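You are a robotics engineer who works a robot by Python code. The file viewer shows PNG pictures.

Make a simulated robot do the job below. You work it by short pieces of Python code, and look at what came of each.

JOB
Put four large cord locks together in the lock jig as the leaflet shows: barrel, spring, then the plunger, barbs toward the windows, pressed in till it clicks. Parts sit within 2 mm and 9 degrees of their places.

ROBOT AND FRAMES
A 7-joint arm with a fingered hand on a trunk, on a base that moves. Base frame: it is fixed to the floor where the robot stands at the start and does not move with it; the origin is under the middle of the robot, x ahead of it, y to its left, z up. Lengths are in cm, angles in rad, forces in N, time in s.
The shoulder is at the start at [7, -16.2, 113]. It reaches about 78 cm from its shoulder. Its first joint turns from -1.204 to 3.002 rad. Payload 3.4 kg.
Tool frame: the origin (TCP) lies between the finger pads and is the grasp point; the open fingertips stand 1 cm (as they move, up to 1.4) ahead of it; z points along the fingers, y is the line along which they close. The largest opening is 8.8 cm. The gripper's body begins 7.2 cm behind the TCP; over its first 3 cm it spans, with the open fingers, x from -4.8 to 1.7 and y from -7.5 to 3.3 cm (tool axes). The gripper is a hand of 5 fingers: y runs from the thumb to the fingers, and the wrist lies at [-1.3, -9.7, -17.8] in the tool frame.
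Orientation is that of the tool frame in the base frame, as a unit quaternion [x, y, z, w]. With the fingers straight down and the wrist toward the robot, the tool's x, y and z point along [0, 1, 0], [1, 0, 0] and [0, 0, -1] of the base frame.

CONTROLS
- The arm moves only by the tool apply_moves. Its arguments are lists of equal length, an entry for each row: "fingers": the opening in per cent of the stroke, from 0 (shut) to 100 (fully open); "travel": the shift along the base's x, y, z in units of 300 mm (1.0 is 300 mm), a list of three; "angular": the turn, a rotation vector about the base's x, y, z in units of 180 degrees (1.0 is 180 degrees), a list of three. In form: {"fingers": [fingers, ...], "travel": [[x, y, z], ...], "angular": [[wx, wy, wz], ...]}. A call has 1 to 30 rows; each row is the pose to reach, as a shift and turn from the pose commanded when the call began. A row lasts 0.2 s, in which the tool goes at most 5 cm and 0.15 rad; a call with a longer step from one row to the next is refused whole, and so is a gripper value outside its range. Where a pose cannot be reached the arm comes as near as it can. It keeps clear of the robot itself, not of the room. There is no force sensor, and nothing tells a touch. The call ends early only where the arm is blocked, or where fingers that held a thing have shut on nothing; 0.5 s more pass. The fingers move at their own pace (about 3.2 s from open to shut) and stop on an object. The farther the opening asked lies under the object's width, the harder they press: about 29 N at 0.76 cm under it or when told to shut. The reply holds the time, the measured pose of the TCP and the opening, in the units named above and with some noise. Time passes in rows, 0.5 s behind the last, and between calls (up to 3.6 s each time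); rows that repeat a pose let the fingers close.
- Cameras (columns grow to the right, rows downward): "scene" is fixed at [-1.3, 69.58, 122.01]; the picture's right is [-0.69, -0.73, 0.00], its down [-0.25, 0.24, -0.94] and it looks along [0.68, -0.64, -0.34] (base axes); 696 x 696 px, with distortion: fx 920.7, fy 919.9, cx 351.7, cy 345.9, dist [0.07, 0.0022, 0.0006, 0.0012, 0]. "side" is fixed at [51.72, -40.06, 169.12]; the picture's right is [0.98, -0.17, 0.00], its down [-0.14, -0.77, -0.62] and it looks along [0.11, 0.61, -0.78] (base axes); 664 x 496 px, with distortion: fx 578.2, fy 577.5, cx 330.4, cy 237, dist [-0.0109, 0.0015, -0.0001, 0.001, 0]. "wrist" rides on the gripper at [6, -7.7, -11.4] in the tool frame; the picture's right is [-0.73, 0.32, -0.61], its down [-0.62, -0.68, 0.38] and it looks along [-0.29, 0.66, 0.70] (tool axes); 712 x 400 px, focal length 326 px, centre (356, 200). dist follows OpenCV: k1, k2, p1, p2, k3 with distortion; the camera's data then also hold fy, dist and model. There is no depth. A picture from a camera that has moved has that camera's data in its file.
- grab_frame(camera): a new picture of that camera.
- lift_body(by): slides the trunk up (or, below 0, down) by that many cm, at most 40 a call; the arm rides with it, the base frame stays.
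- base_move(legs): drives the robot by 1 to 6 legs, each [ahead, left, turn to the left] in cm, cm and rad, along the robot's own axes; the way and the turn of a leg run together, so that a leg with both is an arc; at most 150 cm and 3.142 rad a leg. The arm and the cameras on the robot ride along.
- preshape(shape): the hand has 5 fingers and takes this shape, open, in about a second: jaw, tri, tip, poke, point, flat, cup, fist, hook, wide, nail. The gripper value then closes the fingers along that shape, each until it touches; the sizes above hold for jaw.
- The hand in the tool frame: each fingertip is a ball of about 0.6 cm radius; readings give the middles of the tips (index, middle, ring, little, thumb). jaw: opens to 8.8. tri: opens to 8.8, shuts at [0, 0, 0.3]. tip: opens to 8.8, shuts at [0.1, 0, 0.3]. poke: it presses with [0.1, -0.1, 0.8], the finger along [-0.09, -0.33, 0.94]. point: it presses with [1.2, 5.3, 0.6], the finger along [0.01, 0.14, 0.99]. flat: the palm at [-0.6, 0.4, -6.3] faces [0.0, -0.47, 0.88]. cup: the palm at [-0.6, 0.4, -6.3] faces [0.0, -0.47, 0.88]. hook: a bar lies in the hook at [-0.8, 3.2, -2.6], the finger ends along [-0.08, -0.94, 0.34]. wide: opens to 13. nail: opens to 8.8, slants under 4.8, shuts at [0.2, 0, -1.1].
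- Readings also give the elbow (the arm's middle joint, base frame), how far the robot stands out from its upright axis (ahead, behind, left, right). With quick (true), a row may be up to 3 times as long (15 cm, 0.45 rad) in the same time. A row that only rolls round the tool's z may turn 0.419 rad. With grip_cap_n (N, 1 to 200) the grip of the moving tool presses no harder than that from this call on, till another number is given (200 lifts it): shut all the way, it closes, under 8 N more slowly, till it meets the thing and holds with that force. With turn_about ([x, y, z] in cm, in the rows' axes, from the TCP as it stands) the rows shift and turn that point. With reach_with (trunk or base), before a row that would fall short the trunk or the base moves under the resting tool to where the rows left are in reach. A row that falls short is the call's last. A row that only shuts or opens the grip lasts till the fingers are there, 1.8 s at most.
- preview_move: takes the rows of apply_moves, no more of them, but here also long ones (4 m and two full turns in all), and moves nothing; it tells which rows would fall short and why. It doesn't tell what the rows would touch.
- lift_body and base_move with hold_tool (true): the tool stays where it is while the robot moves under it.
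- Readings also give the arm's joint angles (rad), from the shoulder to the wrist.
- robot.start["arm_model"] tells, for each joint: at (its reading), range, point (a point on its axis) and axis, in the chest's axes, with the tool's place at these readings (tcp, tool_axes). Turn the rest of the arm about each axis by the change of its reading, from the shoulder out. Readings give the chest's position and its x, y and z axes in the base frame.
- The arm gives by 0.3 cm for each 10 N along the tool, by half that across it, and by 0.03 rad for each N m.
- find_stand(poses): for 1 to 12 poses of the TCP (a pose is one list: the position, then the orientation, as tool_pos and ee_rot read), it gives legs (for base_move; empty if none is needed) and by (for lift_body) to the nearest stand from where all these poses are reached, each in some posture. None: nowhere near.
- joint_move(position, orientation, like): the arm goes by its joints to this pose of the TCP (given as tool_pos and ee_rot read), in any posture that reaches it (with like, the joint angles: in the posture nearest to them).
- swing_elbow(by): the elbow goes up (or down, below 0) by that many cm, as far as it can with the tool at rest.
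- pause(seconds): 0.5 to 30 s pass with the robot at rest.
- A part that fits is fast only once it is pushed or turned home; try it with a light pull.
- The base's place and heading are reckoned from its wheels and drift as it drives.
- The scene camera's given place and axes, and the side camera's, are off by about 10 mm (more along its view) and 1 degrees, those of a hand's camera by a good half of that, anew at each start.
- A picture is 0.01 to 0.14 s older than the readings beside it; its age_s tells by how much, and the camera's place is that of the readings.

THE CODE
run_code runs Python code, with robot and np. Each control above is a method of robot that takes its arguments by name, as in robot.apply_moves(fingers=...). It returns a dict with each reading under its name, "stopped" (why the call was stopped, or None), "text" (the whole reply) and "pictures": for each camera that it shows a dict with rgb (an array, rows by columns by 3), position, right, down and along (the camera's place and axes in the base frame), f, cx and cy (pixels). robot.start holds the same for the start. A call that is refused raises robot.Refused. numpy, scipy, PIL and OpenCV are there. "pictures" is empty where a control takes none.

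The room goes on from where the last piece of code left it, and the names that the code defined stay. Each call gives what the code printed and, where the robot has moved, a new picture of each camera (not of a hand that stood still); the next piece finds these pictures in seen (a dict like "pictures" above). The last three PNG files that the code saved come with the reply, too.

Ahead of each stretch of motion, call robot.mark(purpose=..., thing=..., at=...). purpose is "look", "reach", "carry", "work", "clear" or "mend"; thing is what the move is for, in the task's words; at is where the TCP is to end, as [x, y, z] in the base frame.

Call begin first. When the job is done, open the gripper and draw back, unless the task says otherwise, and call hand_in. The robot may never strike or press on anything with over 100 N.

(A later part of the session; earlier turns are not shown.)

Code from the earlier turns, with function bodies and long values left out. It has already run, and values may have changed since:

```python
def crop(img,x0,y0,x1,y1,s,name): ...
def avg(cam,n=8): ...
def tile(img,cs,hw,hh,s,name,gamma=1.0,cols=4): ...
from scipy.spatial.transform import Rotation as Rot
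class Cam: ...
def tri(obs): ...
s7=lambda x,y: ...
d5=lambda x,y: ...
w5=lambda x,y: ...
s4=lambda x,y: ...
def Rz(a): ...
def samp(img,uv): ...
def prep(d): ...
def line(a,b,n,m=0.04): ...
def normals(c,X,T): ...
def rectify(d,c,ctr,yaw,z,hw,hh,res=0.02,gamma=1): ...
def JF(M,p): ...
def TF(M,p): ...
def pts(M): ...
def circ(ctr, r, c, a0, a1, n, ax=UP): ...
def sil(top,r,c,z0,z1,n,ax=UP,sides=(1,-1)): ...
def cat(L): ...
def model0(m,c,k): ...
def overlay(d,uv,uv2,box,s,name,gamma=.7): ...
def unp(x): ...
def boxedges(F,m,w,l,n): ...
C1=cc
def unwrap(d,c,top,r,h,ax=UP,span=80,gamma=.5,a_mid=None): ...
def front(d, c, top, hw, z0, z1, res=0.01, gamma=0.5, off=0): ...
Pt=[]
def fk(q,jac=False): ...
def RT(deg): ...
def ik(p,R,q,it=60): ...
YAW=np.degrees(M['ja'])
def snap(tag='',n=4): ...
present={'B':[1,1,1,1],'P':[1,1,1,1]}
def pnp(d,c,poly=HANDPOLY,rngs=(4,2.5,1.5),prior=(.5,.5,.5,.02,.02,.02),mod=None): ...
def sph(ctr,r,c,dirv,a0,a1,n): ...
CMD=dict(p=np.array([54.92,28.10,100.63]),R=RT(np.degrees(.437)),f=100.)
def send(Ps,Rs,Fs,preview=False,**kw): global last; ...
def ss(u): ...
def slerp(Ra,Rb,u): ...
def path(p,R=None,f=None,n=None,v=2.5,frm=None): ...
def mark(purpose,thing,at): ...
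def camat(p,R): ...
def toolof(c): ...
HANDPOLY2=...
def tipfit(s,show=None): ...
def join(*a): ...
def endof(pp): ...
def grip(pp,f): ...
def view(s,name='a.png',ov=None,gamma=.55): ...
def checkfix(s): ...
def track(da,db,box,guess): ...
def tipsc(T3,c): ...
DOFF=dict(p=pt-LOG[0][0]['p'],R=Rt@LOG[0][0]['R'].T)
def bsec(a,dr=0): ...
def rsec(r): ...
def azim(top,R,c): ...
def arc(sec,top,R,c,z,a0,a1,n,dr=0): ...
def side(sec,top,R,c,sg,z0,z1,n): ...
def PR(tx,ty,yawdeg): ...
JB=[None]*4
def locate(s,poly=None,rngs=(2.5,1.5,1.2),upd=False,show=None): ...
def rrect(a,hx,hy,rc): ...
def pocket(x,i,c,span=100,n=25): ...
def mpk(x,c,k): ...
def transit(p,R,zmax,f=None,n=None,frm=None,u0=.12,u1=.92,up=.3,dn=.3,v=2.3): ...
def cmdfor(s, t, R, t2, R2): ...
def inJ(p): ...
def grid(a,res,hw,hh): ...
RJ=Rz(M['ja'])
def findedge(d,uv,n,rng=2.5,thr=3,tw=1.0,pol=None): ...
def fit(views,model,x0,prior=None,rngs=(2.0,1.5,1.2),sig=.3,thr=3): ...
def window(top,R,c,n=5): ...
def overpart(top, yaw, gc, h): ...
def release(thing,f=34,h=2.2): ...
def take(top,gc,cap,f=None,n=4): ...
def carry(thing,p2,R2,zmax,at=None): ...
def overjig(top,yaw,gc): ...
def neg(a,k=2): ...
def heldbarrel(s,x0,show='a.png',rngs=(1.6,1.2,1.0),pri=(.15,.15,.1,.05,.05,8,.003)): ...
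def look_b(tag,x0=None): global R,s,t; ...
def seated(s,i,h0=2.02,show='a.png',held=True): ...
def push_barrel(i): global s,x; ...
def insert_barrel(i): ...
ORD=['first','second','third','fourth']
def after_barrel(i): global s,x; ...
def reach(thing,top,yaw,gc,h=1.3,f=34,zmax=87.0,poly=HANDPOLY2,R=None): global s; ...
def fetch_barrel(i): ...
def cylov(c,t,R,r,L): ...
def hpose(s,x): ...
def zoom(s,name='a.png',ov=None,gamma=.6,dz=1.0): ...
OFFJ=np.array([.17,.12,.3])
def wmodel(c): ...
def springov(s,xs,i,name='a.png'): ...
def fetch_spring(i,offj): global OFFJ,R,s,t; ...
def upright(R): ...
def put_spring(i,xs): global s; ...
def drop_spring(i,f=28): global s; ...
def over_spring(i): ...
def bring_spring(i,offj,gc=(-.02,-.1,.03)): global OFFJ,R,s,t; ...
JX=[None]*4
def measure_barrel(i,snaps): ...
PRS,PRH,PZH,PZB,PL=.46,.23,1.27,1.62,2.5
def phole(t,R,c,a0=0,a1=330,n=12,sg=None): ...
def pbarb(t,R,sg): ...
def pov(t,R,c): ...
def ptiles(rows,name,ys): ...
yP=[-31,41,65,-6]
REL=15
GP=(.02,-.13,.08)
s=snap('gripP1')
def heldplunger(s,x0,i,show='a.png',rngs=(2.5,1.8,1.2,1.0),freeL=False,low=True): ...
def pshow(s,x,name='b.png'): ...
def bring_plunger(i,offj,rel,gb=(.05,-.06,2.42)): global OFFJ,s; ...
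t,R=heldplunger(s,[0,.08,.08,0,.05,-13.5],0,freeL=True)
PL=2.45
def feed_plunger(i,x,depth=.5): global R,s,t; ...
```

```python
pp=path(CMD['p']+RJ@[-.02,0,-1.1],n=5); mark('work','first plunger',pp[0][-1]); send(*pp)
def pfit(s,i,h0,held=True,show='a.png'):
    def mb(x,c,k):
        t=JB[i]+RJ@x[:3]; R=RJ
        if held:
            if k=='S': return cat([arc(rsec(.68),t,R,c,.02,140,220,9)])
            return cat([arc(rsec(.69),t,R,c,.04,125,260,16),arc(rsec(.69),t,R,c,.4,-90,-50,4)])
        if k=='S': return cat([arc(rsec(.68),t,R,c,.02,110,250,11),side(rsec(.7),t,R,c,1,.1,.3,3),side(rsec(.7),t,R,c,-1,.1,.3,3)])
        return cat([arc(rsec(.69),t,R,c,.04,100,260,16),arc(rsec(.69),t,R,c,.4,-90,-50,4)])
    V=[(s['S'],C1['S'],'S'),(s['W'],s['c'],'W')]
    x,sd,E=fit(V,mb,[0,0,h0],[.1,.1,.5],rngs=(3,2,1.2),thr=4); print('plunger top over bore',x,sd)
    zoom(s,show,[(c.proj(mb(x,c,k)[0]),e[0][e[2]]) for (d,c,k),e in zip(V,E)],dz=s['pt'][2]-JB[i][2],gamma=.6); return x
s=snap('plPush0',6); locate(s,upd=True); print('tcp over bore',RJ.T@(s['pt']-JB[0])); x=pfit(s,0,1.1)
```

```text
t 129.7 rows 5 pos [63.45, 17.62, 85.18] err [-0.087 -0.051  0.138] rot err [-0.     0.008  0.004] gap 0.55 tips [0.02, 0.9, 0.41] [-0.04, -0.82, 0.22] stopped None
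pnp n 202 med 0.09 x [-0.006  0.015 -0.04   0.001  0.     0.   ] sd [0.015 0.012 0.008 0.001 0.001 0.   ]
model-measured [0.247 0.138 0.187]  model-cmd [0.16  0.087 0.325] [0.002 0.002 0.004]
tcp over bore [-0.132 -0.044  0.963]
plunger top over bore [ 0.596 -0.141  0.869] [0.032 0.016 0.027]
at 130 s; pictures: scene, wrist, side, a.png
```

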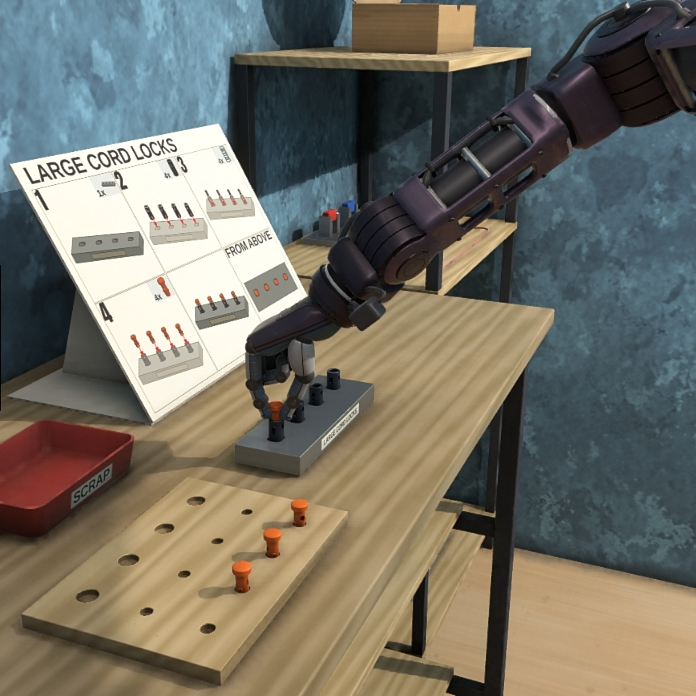

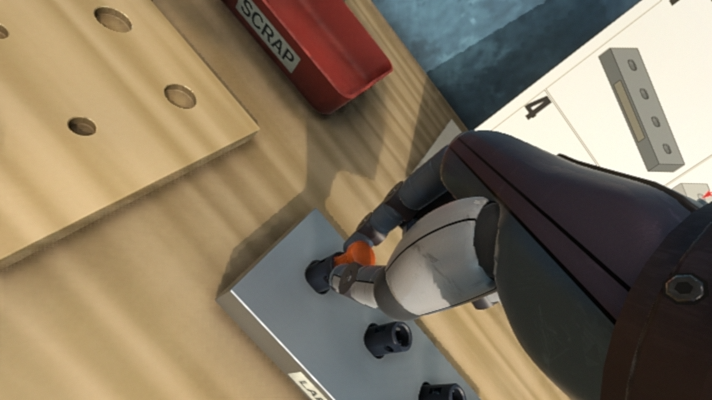

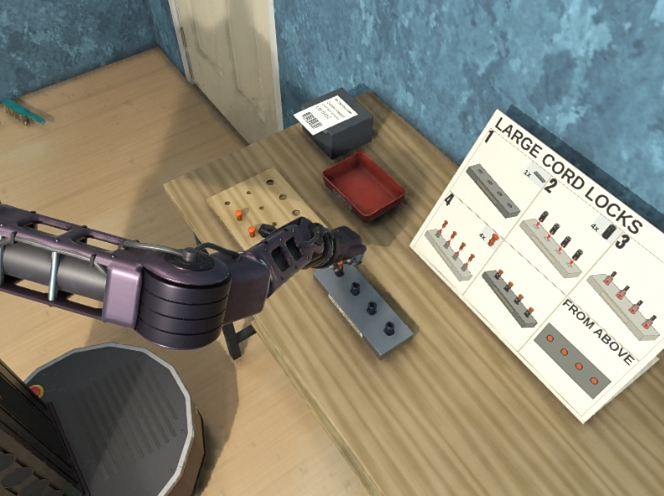

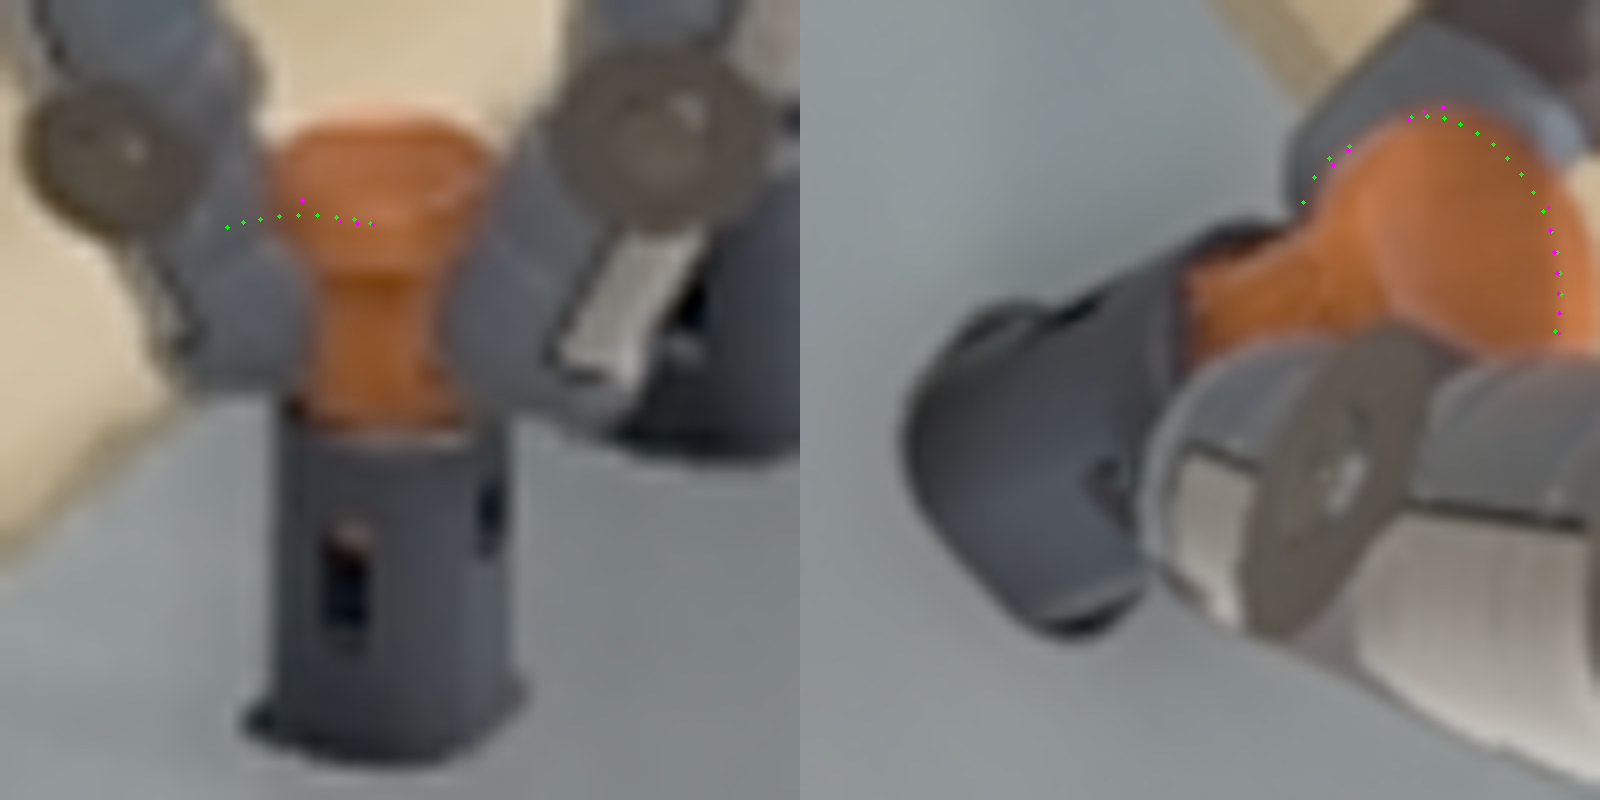

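```python
x=pfit(s,0,1.55,show='b.png')
release('first plunger',36,2.3)
s=snap('plRel0',6); locate(s,HANDPOLY2,upd=True); x=pfit(s,0,1.55,held=False)
zoom(s,'c.png',[(pov(JB[0]+RJ@x,RJ@PR(0,0,JX[0][5]),c),None) for c in (C1['S'],s['c'])],dz=2.8,gamma=.65)
```

```text
plunger top over bore [-0.06   0.055  1.713] [0.024 0.012 0.021]
t 131.7 rows 4 pos [63.31, 17.68, 87.36] err [-0.227  0.009  0.018] rot err [0.003 0.006 0.002] gap 3.28 tips [0.05, 2.22, 0.31] [0.0, -2.36, 0.18] stopped None
pnp n 227 med 0.105 x [-0.05   0.033  0.027  0.    -0.001  0.   ] sd [0.019 0.016 0.01  0.001 0.001 0.   ]
model-measured [0.375 0.066 0.249]  model-cmd [0.148 0.075 0.267] [0.002 0.002 0.003]
plunger top over bore [0.12  0.009 1.53 ] [0.012 0.009 0.013]
at 132 s; pictures: scene, wrist, side, b.png, a.png, c.png
```

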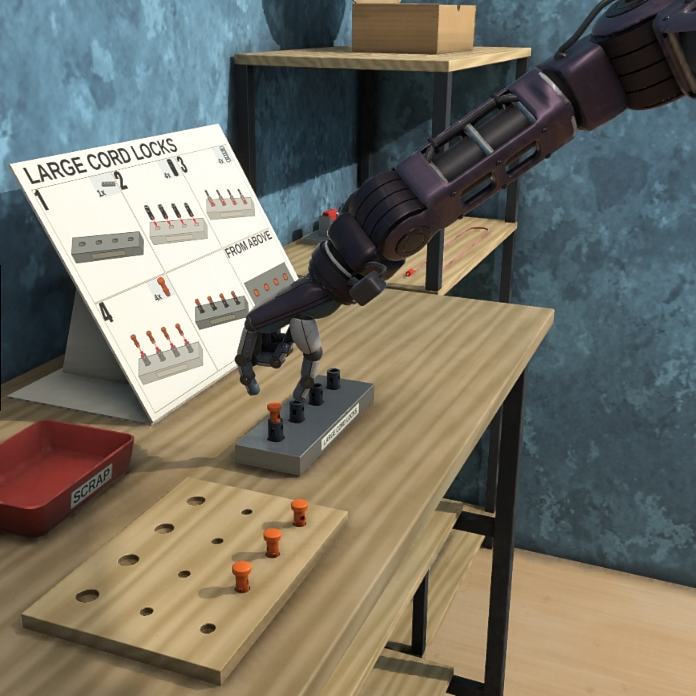

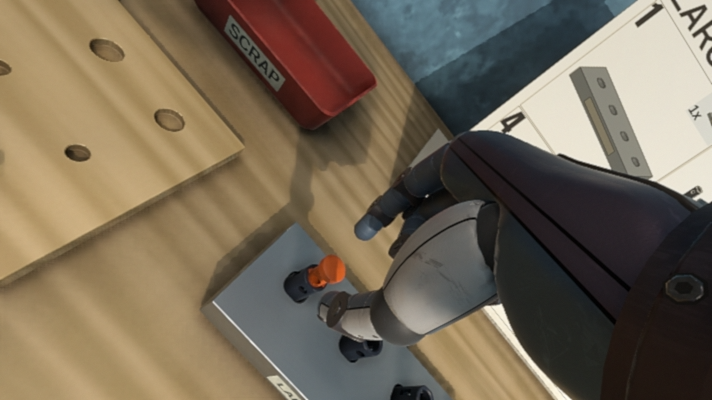

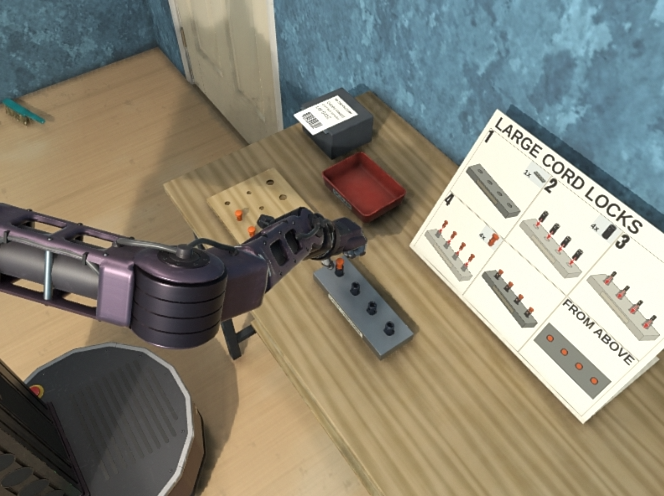

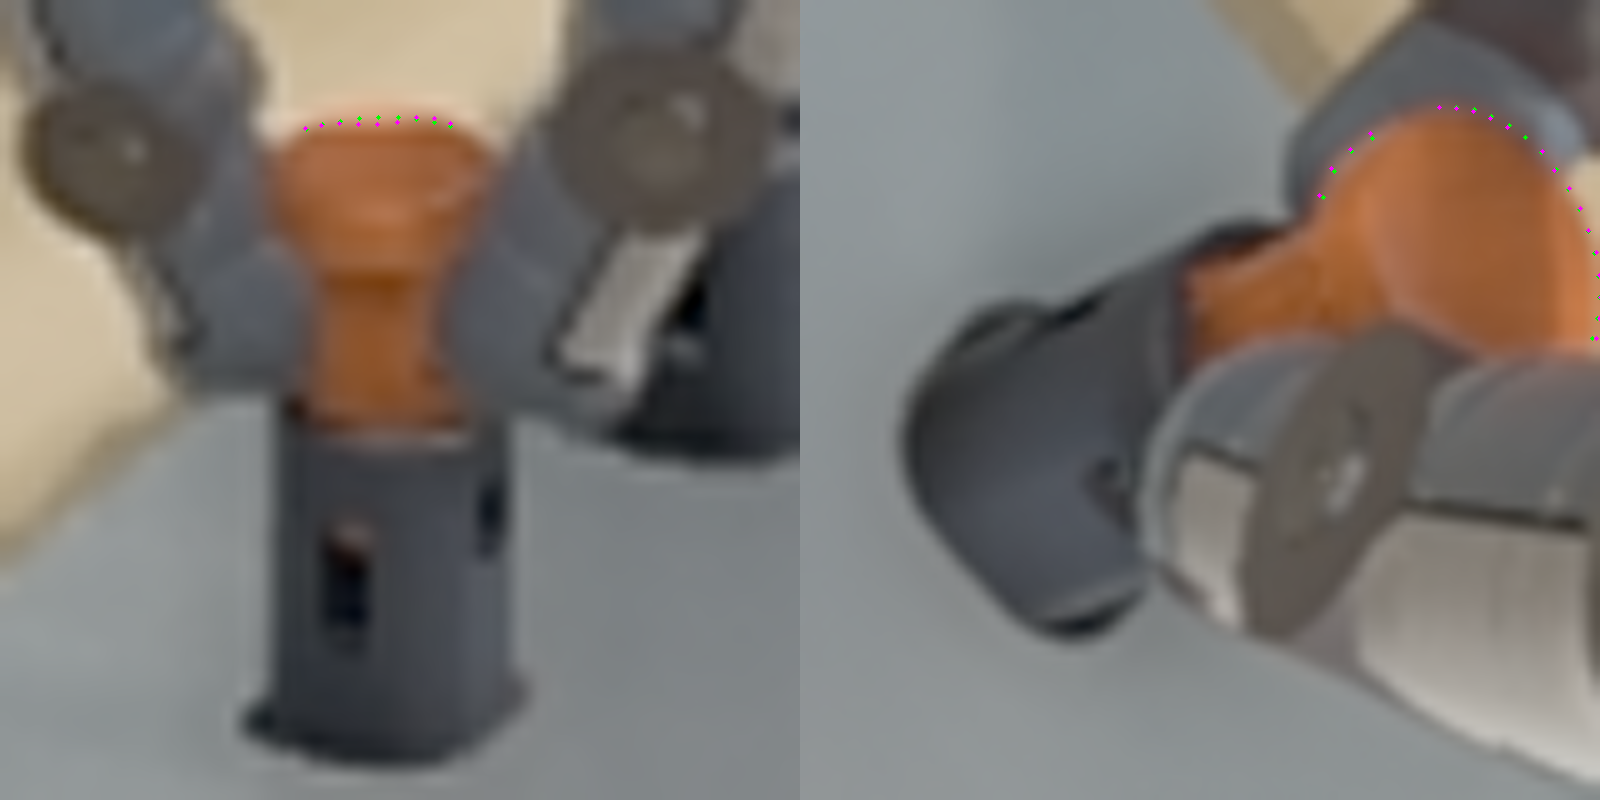

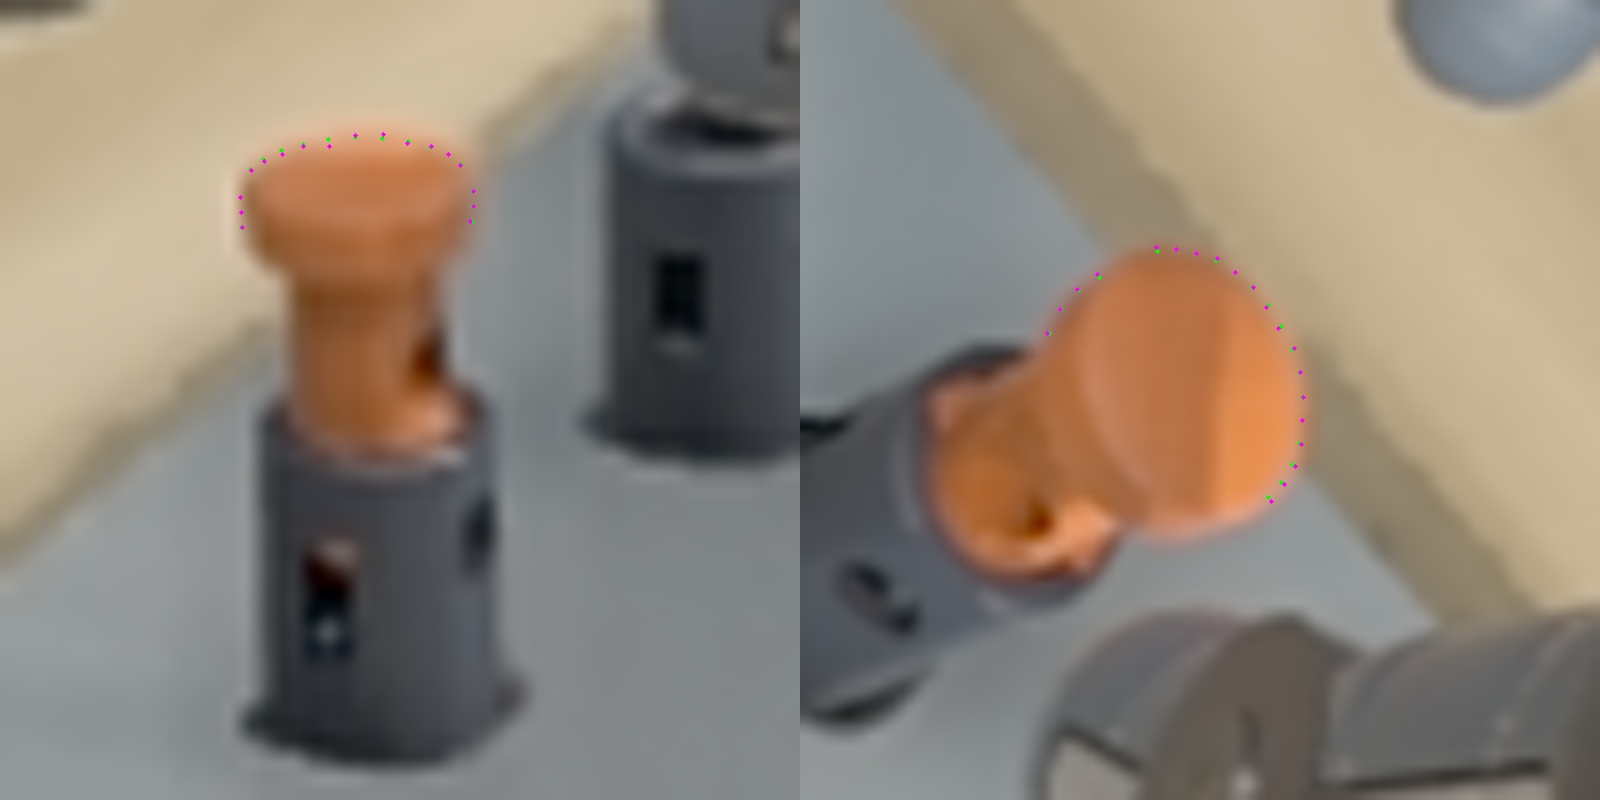

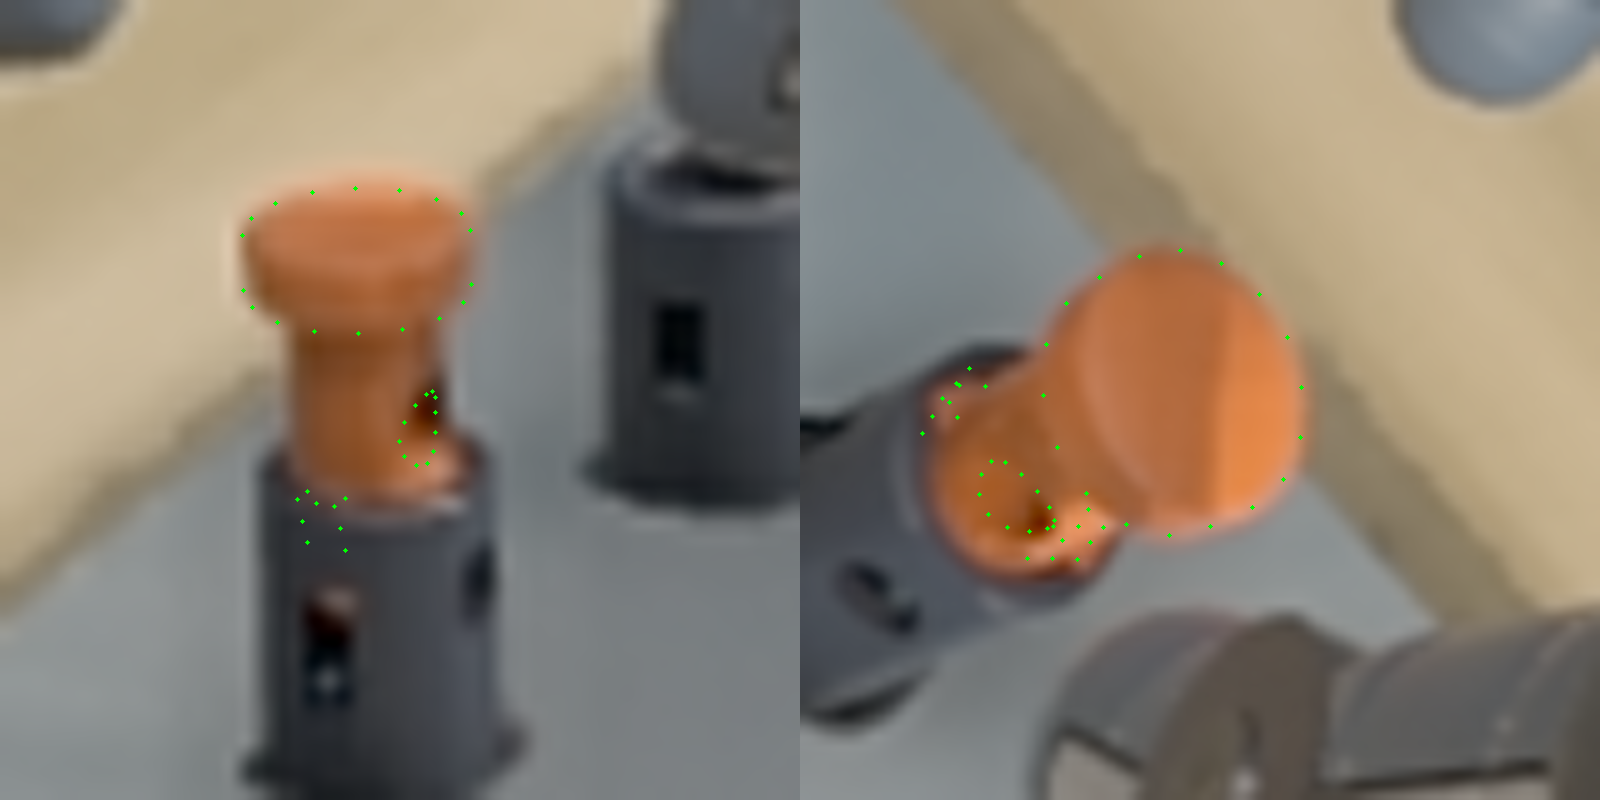

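```python
PT=[None]*4; PT[0]=JB[0]+RJ@x
OFFT=np.array([.26,.15,.33]); GP=(.01,-.04,.09)
def over_plunger(i,zmax=87.7):
    reach(ORD[i]+' plunger',Pt[i],yP[i]+REL,GP,h=1.5,f=36,zmax=zmax)
    zoom(s,'c.png',[(pov(Pt[i],Rz(np.radians(yP[i])),c),None) for c in (C1['S'],s['c'])],dz=2.3,gamma=.75)
over_plunger(1)
```

```text
t 134.6 rows 12 pos [46.76, 34.55, 84.64] err [-0.131  0.094  0.128] rot err [-0.002  0.001  0.001] gap 3.28 tips [0.05, 2.22, 0.31] [0.0, -2.36, 0.18] stopped None
[1.417, 0.651, -2.025, 1.888, 0.562, -0.747, 1.234]
pnp n 187 med 0.111 x [ 0.031 -0.059  0.085 -0.    -0.     0.002] sd [0.014 0.017 0.009 0.001 0.001 0.   ]
model-measured [0.463 0.143 0.19 ]  model-cmd [0.332 0.237 0.318] [-0.001 -0.001  0.001]
top in tool [ 0.023 -0.152  1.488]
at 135 s; pictures: scene, wrist, side, b.png, c.png
```

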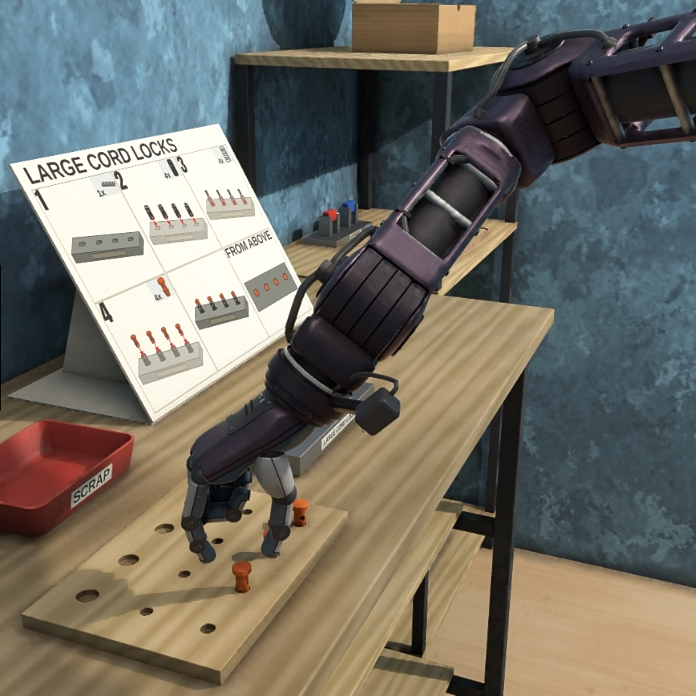

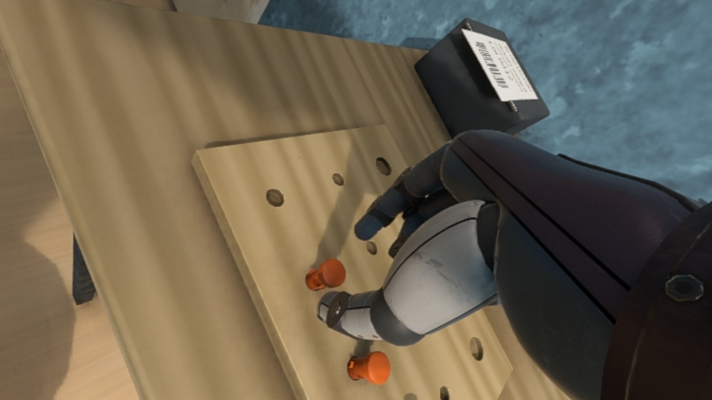

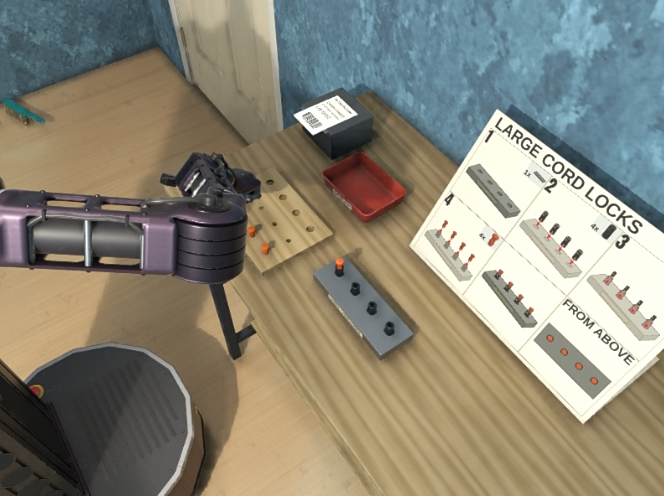

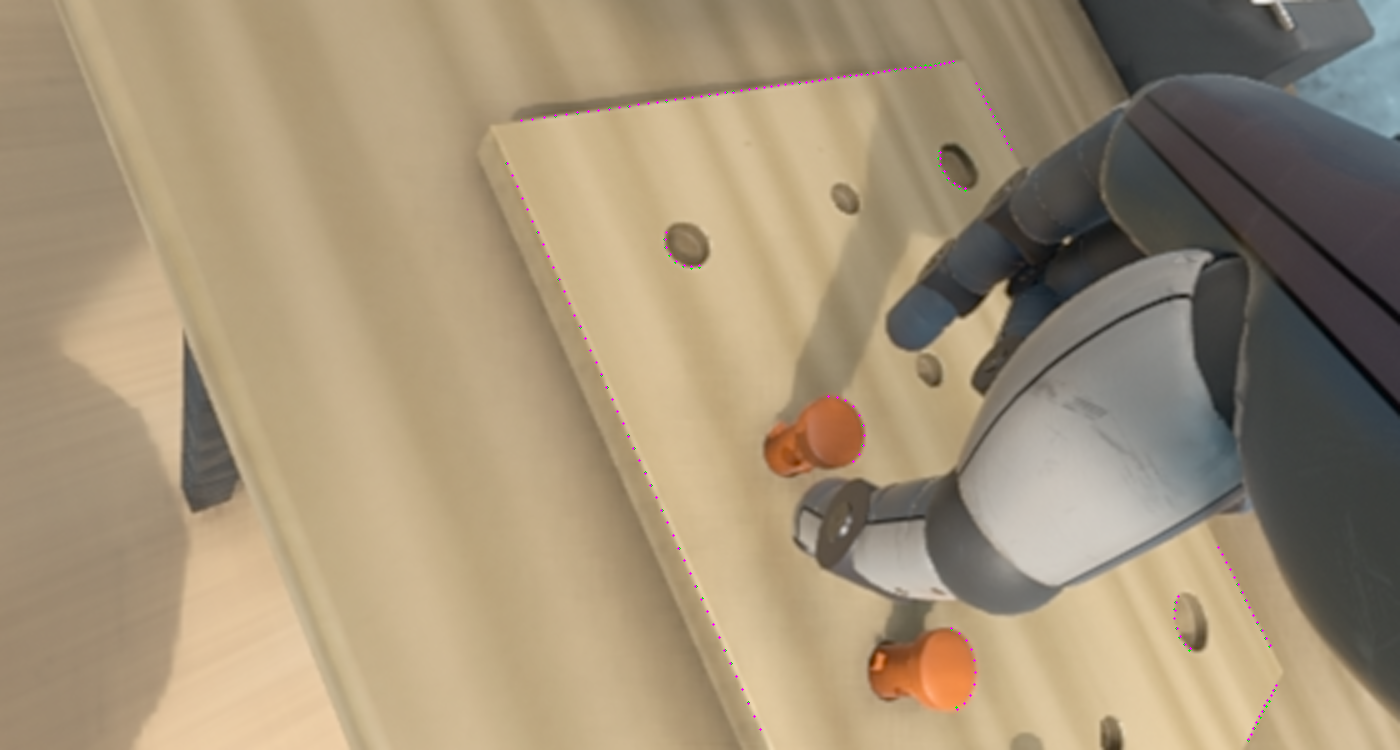

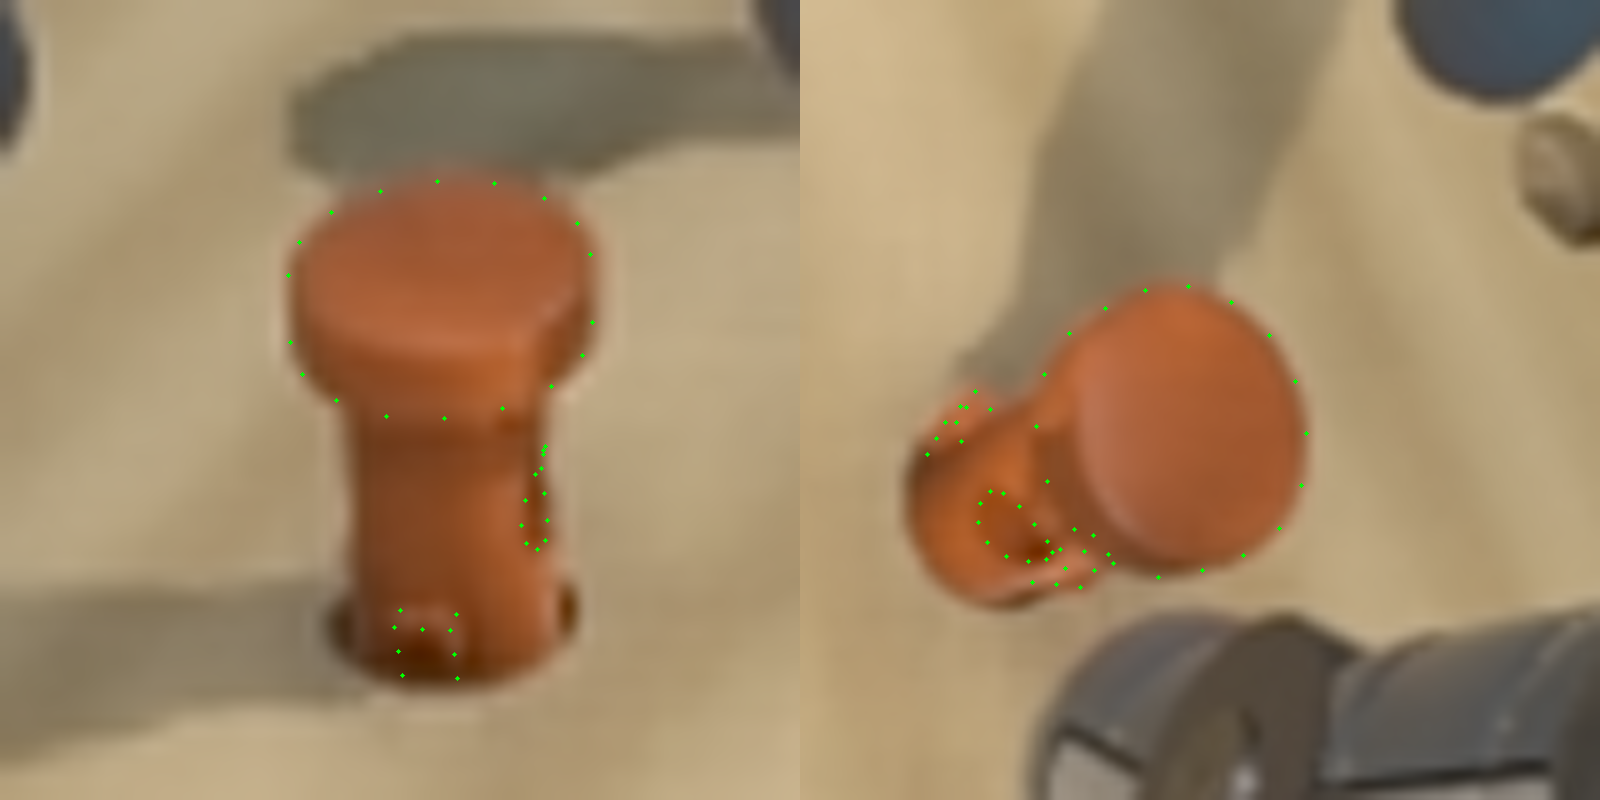

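```python
def bring_plunger(i,offj,rel=15,gb=(.03,-.05,2.5)):
    global s,OFFJ,t,R
    r=take(Pt[i],GP,7); present['P'][i]=0; tp=np.array(r['fingertips']); assert 1.8<tp[0,1]-tp[4,1]<2.7
    OFFJ=np.array(offj); yw=YAW+JX[i][5]*.6+rel; p2=overjig(JB[i]+[0,0,.5],yw,gb)
    carry(ORD[i]+' plunger',p2,RT(yw),89.3,p2-[0,0,1.3])
    DOFF.update(p=OFFJ,R=np.eye(3)); s=snap('plH%d'%i,6); locate(s,upd=True,rngs=(4,2.5,1.5,1.2))
    t,R=heldplunger(s,[0,.03,-.08,0,.02,-rel],i); pshow(s,s['x']); zoom(s,'c.png',dz=1.6,gamma=.8)
bring_plunger(1,[.15,.1,.3])
```

```text
t 137.5 rows 5 pos [46.68, 34.42, 83.18] err [-0.139  0.051  0.066] rot err [-0.002  0.001  0.001] gap 1.24 tips [0.14, 1.0, 0.32] [-0.03, -1.19, 0.22] stopped None
t 141.7 rows 18 pos [65.63, 13.28, 87.15] err [-0.084 -0.088  0.044] rot err [0.001 0.002 0.   ] gap 1.21 tips [0.14, 1.0, 0.32] [0.1, -1.15, 0.2] stopped None
pnp n 212 med 0.084 x [-0.088 -0.011  0.043  0.    -0.004 -0.001] sd [0.019 0.015 0.01  0.001 0.001 0.   ]
model-measured [0.244 0.21  0.212]  model-cmd [0.16  0.121 0.257] [-0.    -0.004 -0.002]
plunger in hand [-0.028  0.025  0.002 -0.004  0.022  2.45 ] sd [0.017 0.011 0.015 0.008 0.008 0.003]
top-bore [0.041 0.017 2.959] bottom-bore [ 0.    -0.012  0.509] rot [-0.668  0.947  1.637] barrel yaw 2.9671293095393105
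at 142 s; pictures: scene, wrist, side, a.png, b.png, c.png
```

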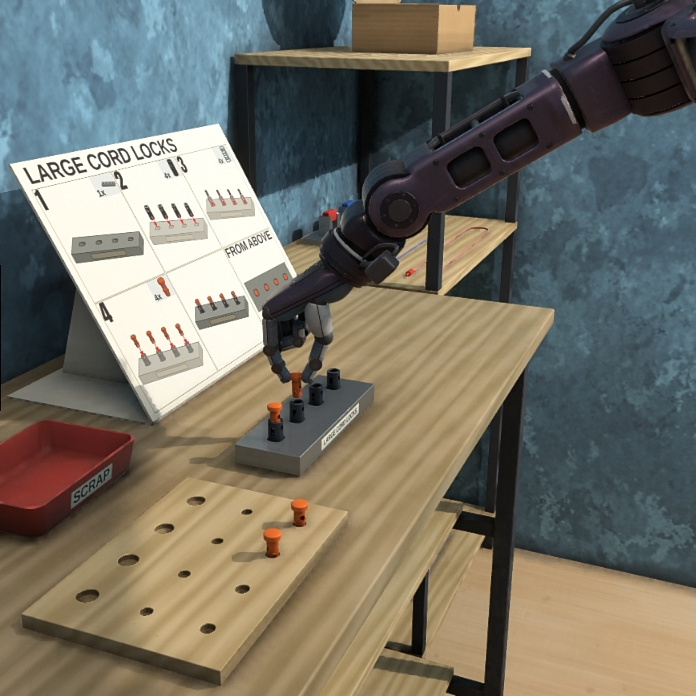

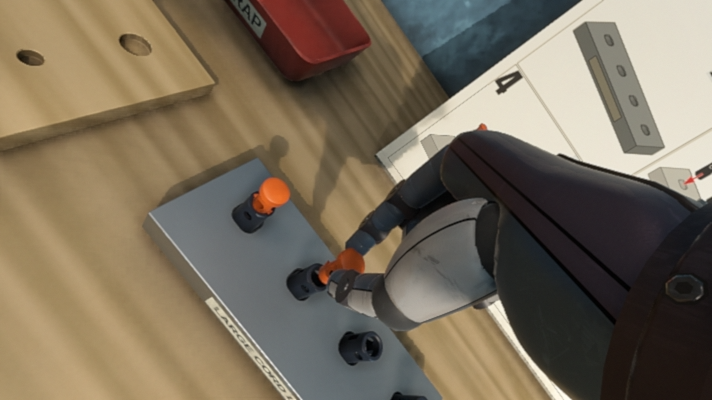

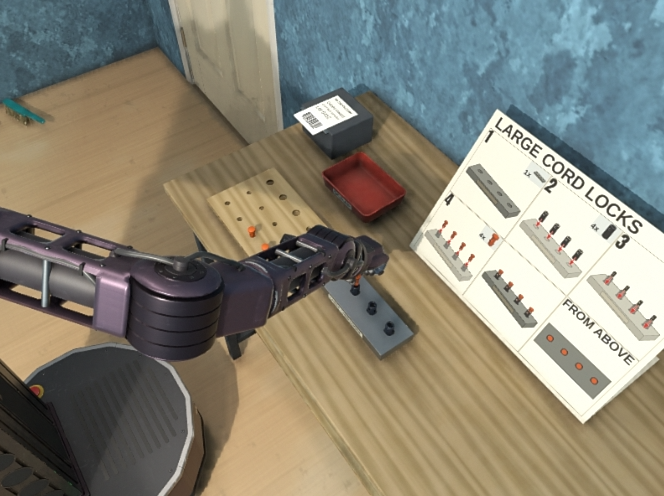

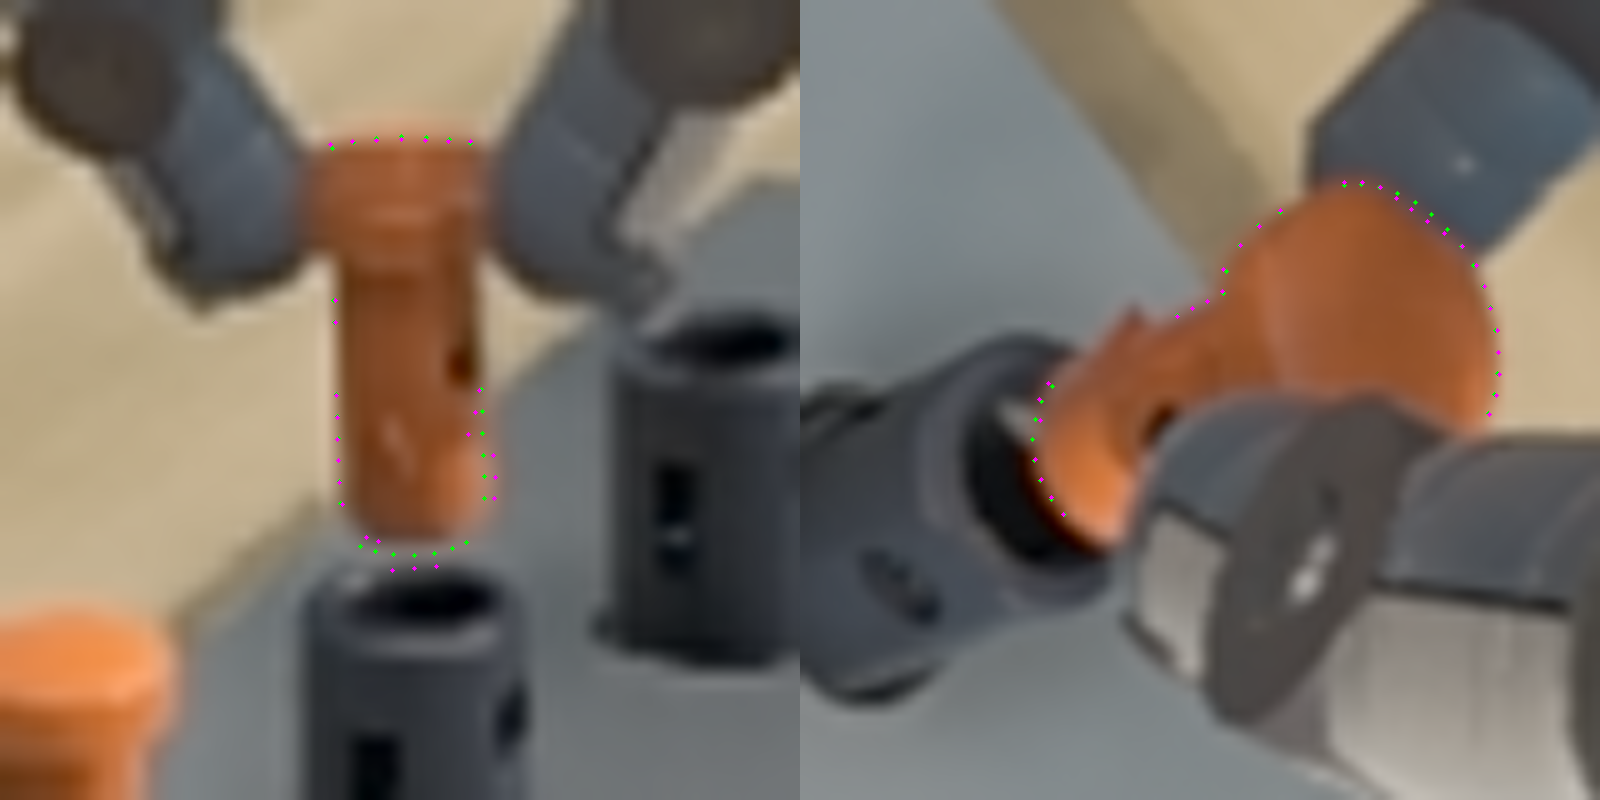

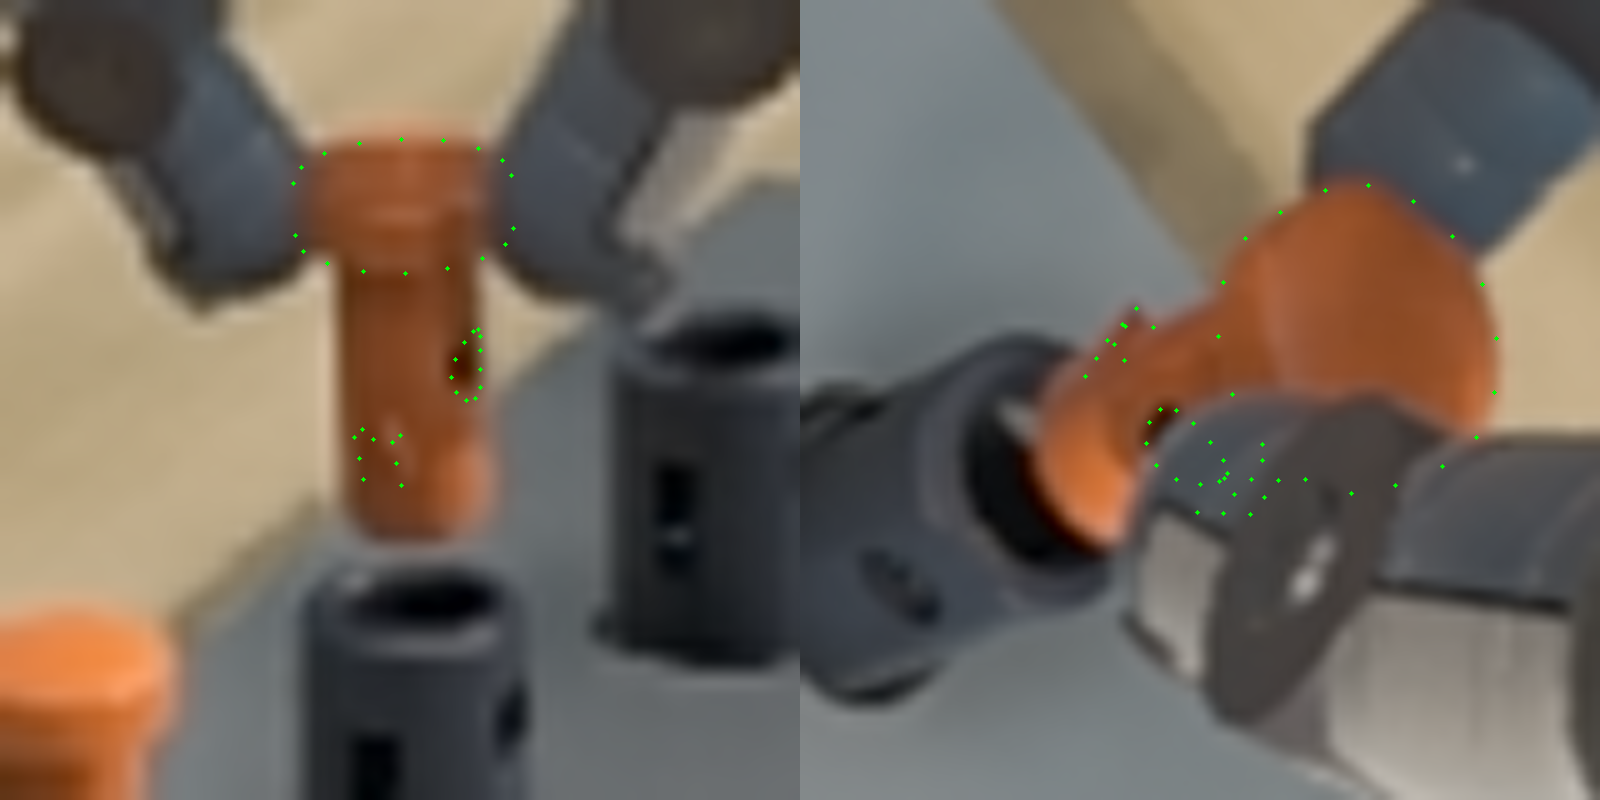

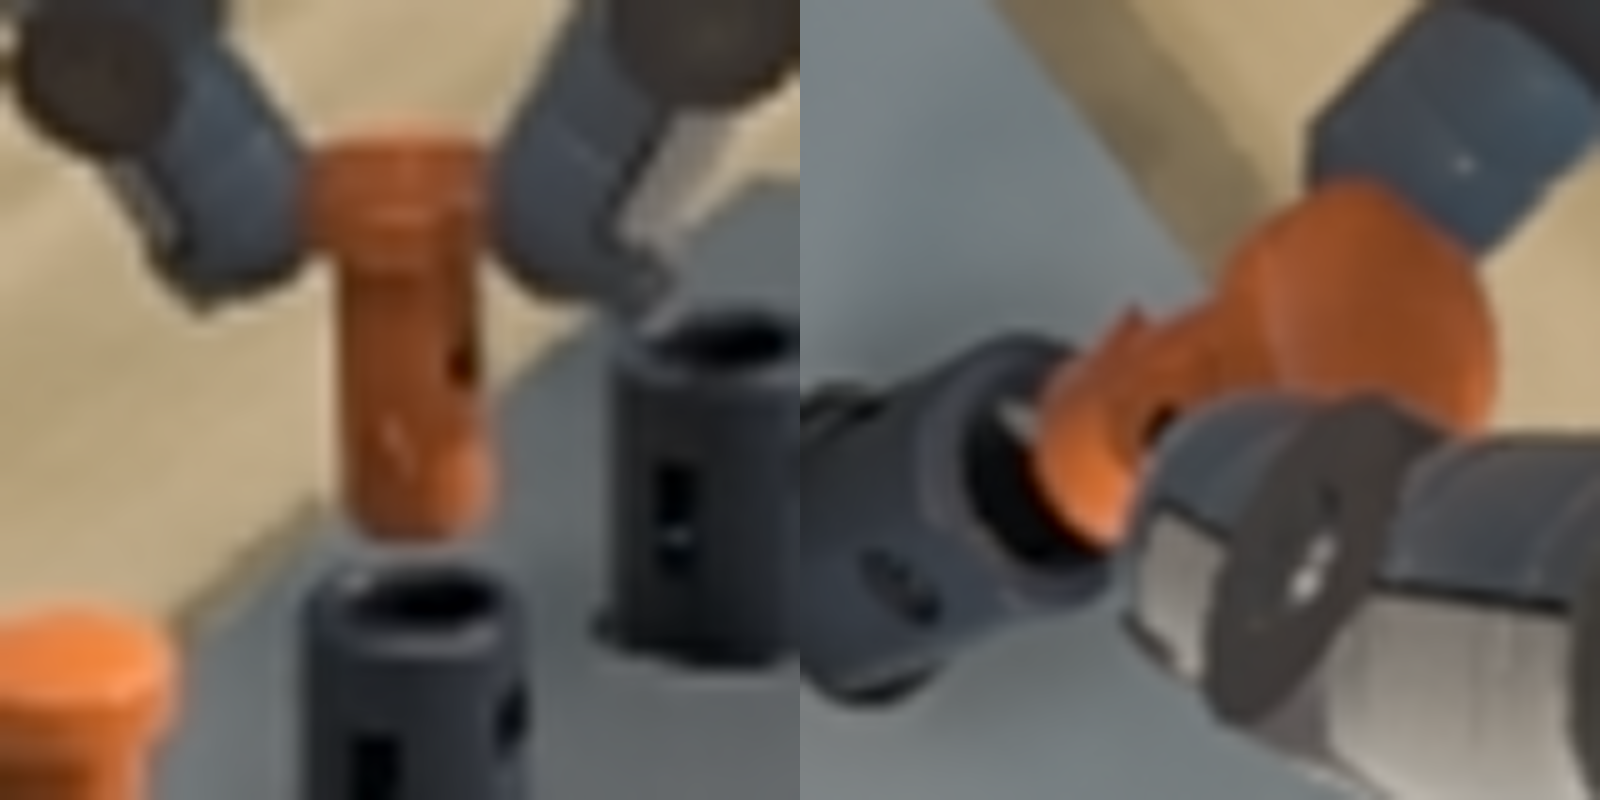

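```python
feed_plunger(1,np.r_[s['x'][:5],-16.5],.85)
```

```text
t 143.3 rows 6 pos [65.73, 13.26, 86.01] err [ 0.045 -0.077  0.263] rot err [-0.001 -0.002 -0.002] gap 1.31 tips [0.14, 1.0, 0.32] [0.1, -1.15, 0.2] stopped None
pnp n 205 med 0.072 x [ 0.098 -0.105 -0.095 -0.    -0.002  0.001] sd [0.017 0.016 0.01  0.001 0.001 0.   ]
model-measured [0.155 0.232 0.186]  model-cmd [0.201 0.156 0.449] [-0.001 -0.006 -0.003]
plunger in hand [-0.009  0.077  0.13  -0.018  0.042  2.45 ] sd [0.02  0.012 0.016 0.014 0.017 0.003]
top-bore [0.05  0.068 1.92 ] bottom-bore [ 0.018  0.017 -0.529] rot [-1.198  0.761  1.762] barrel yaw 2.9671293095393105
at 143 s; pictures: scene, wrist, side, a.png, b.png
```

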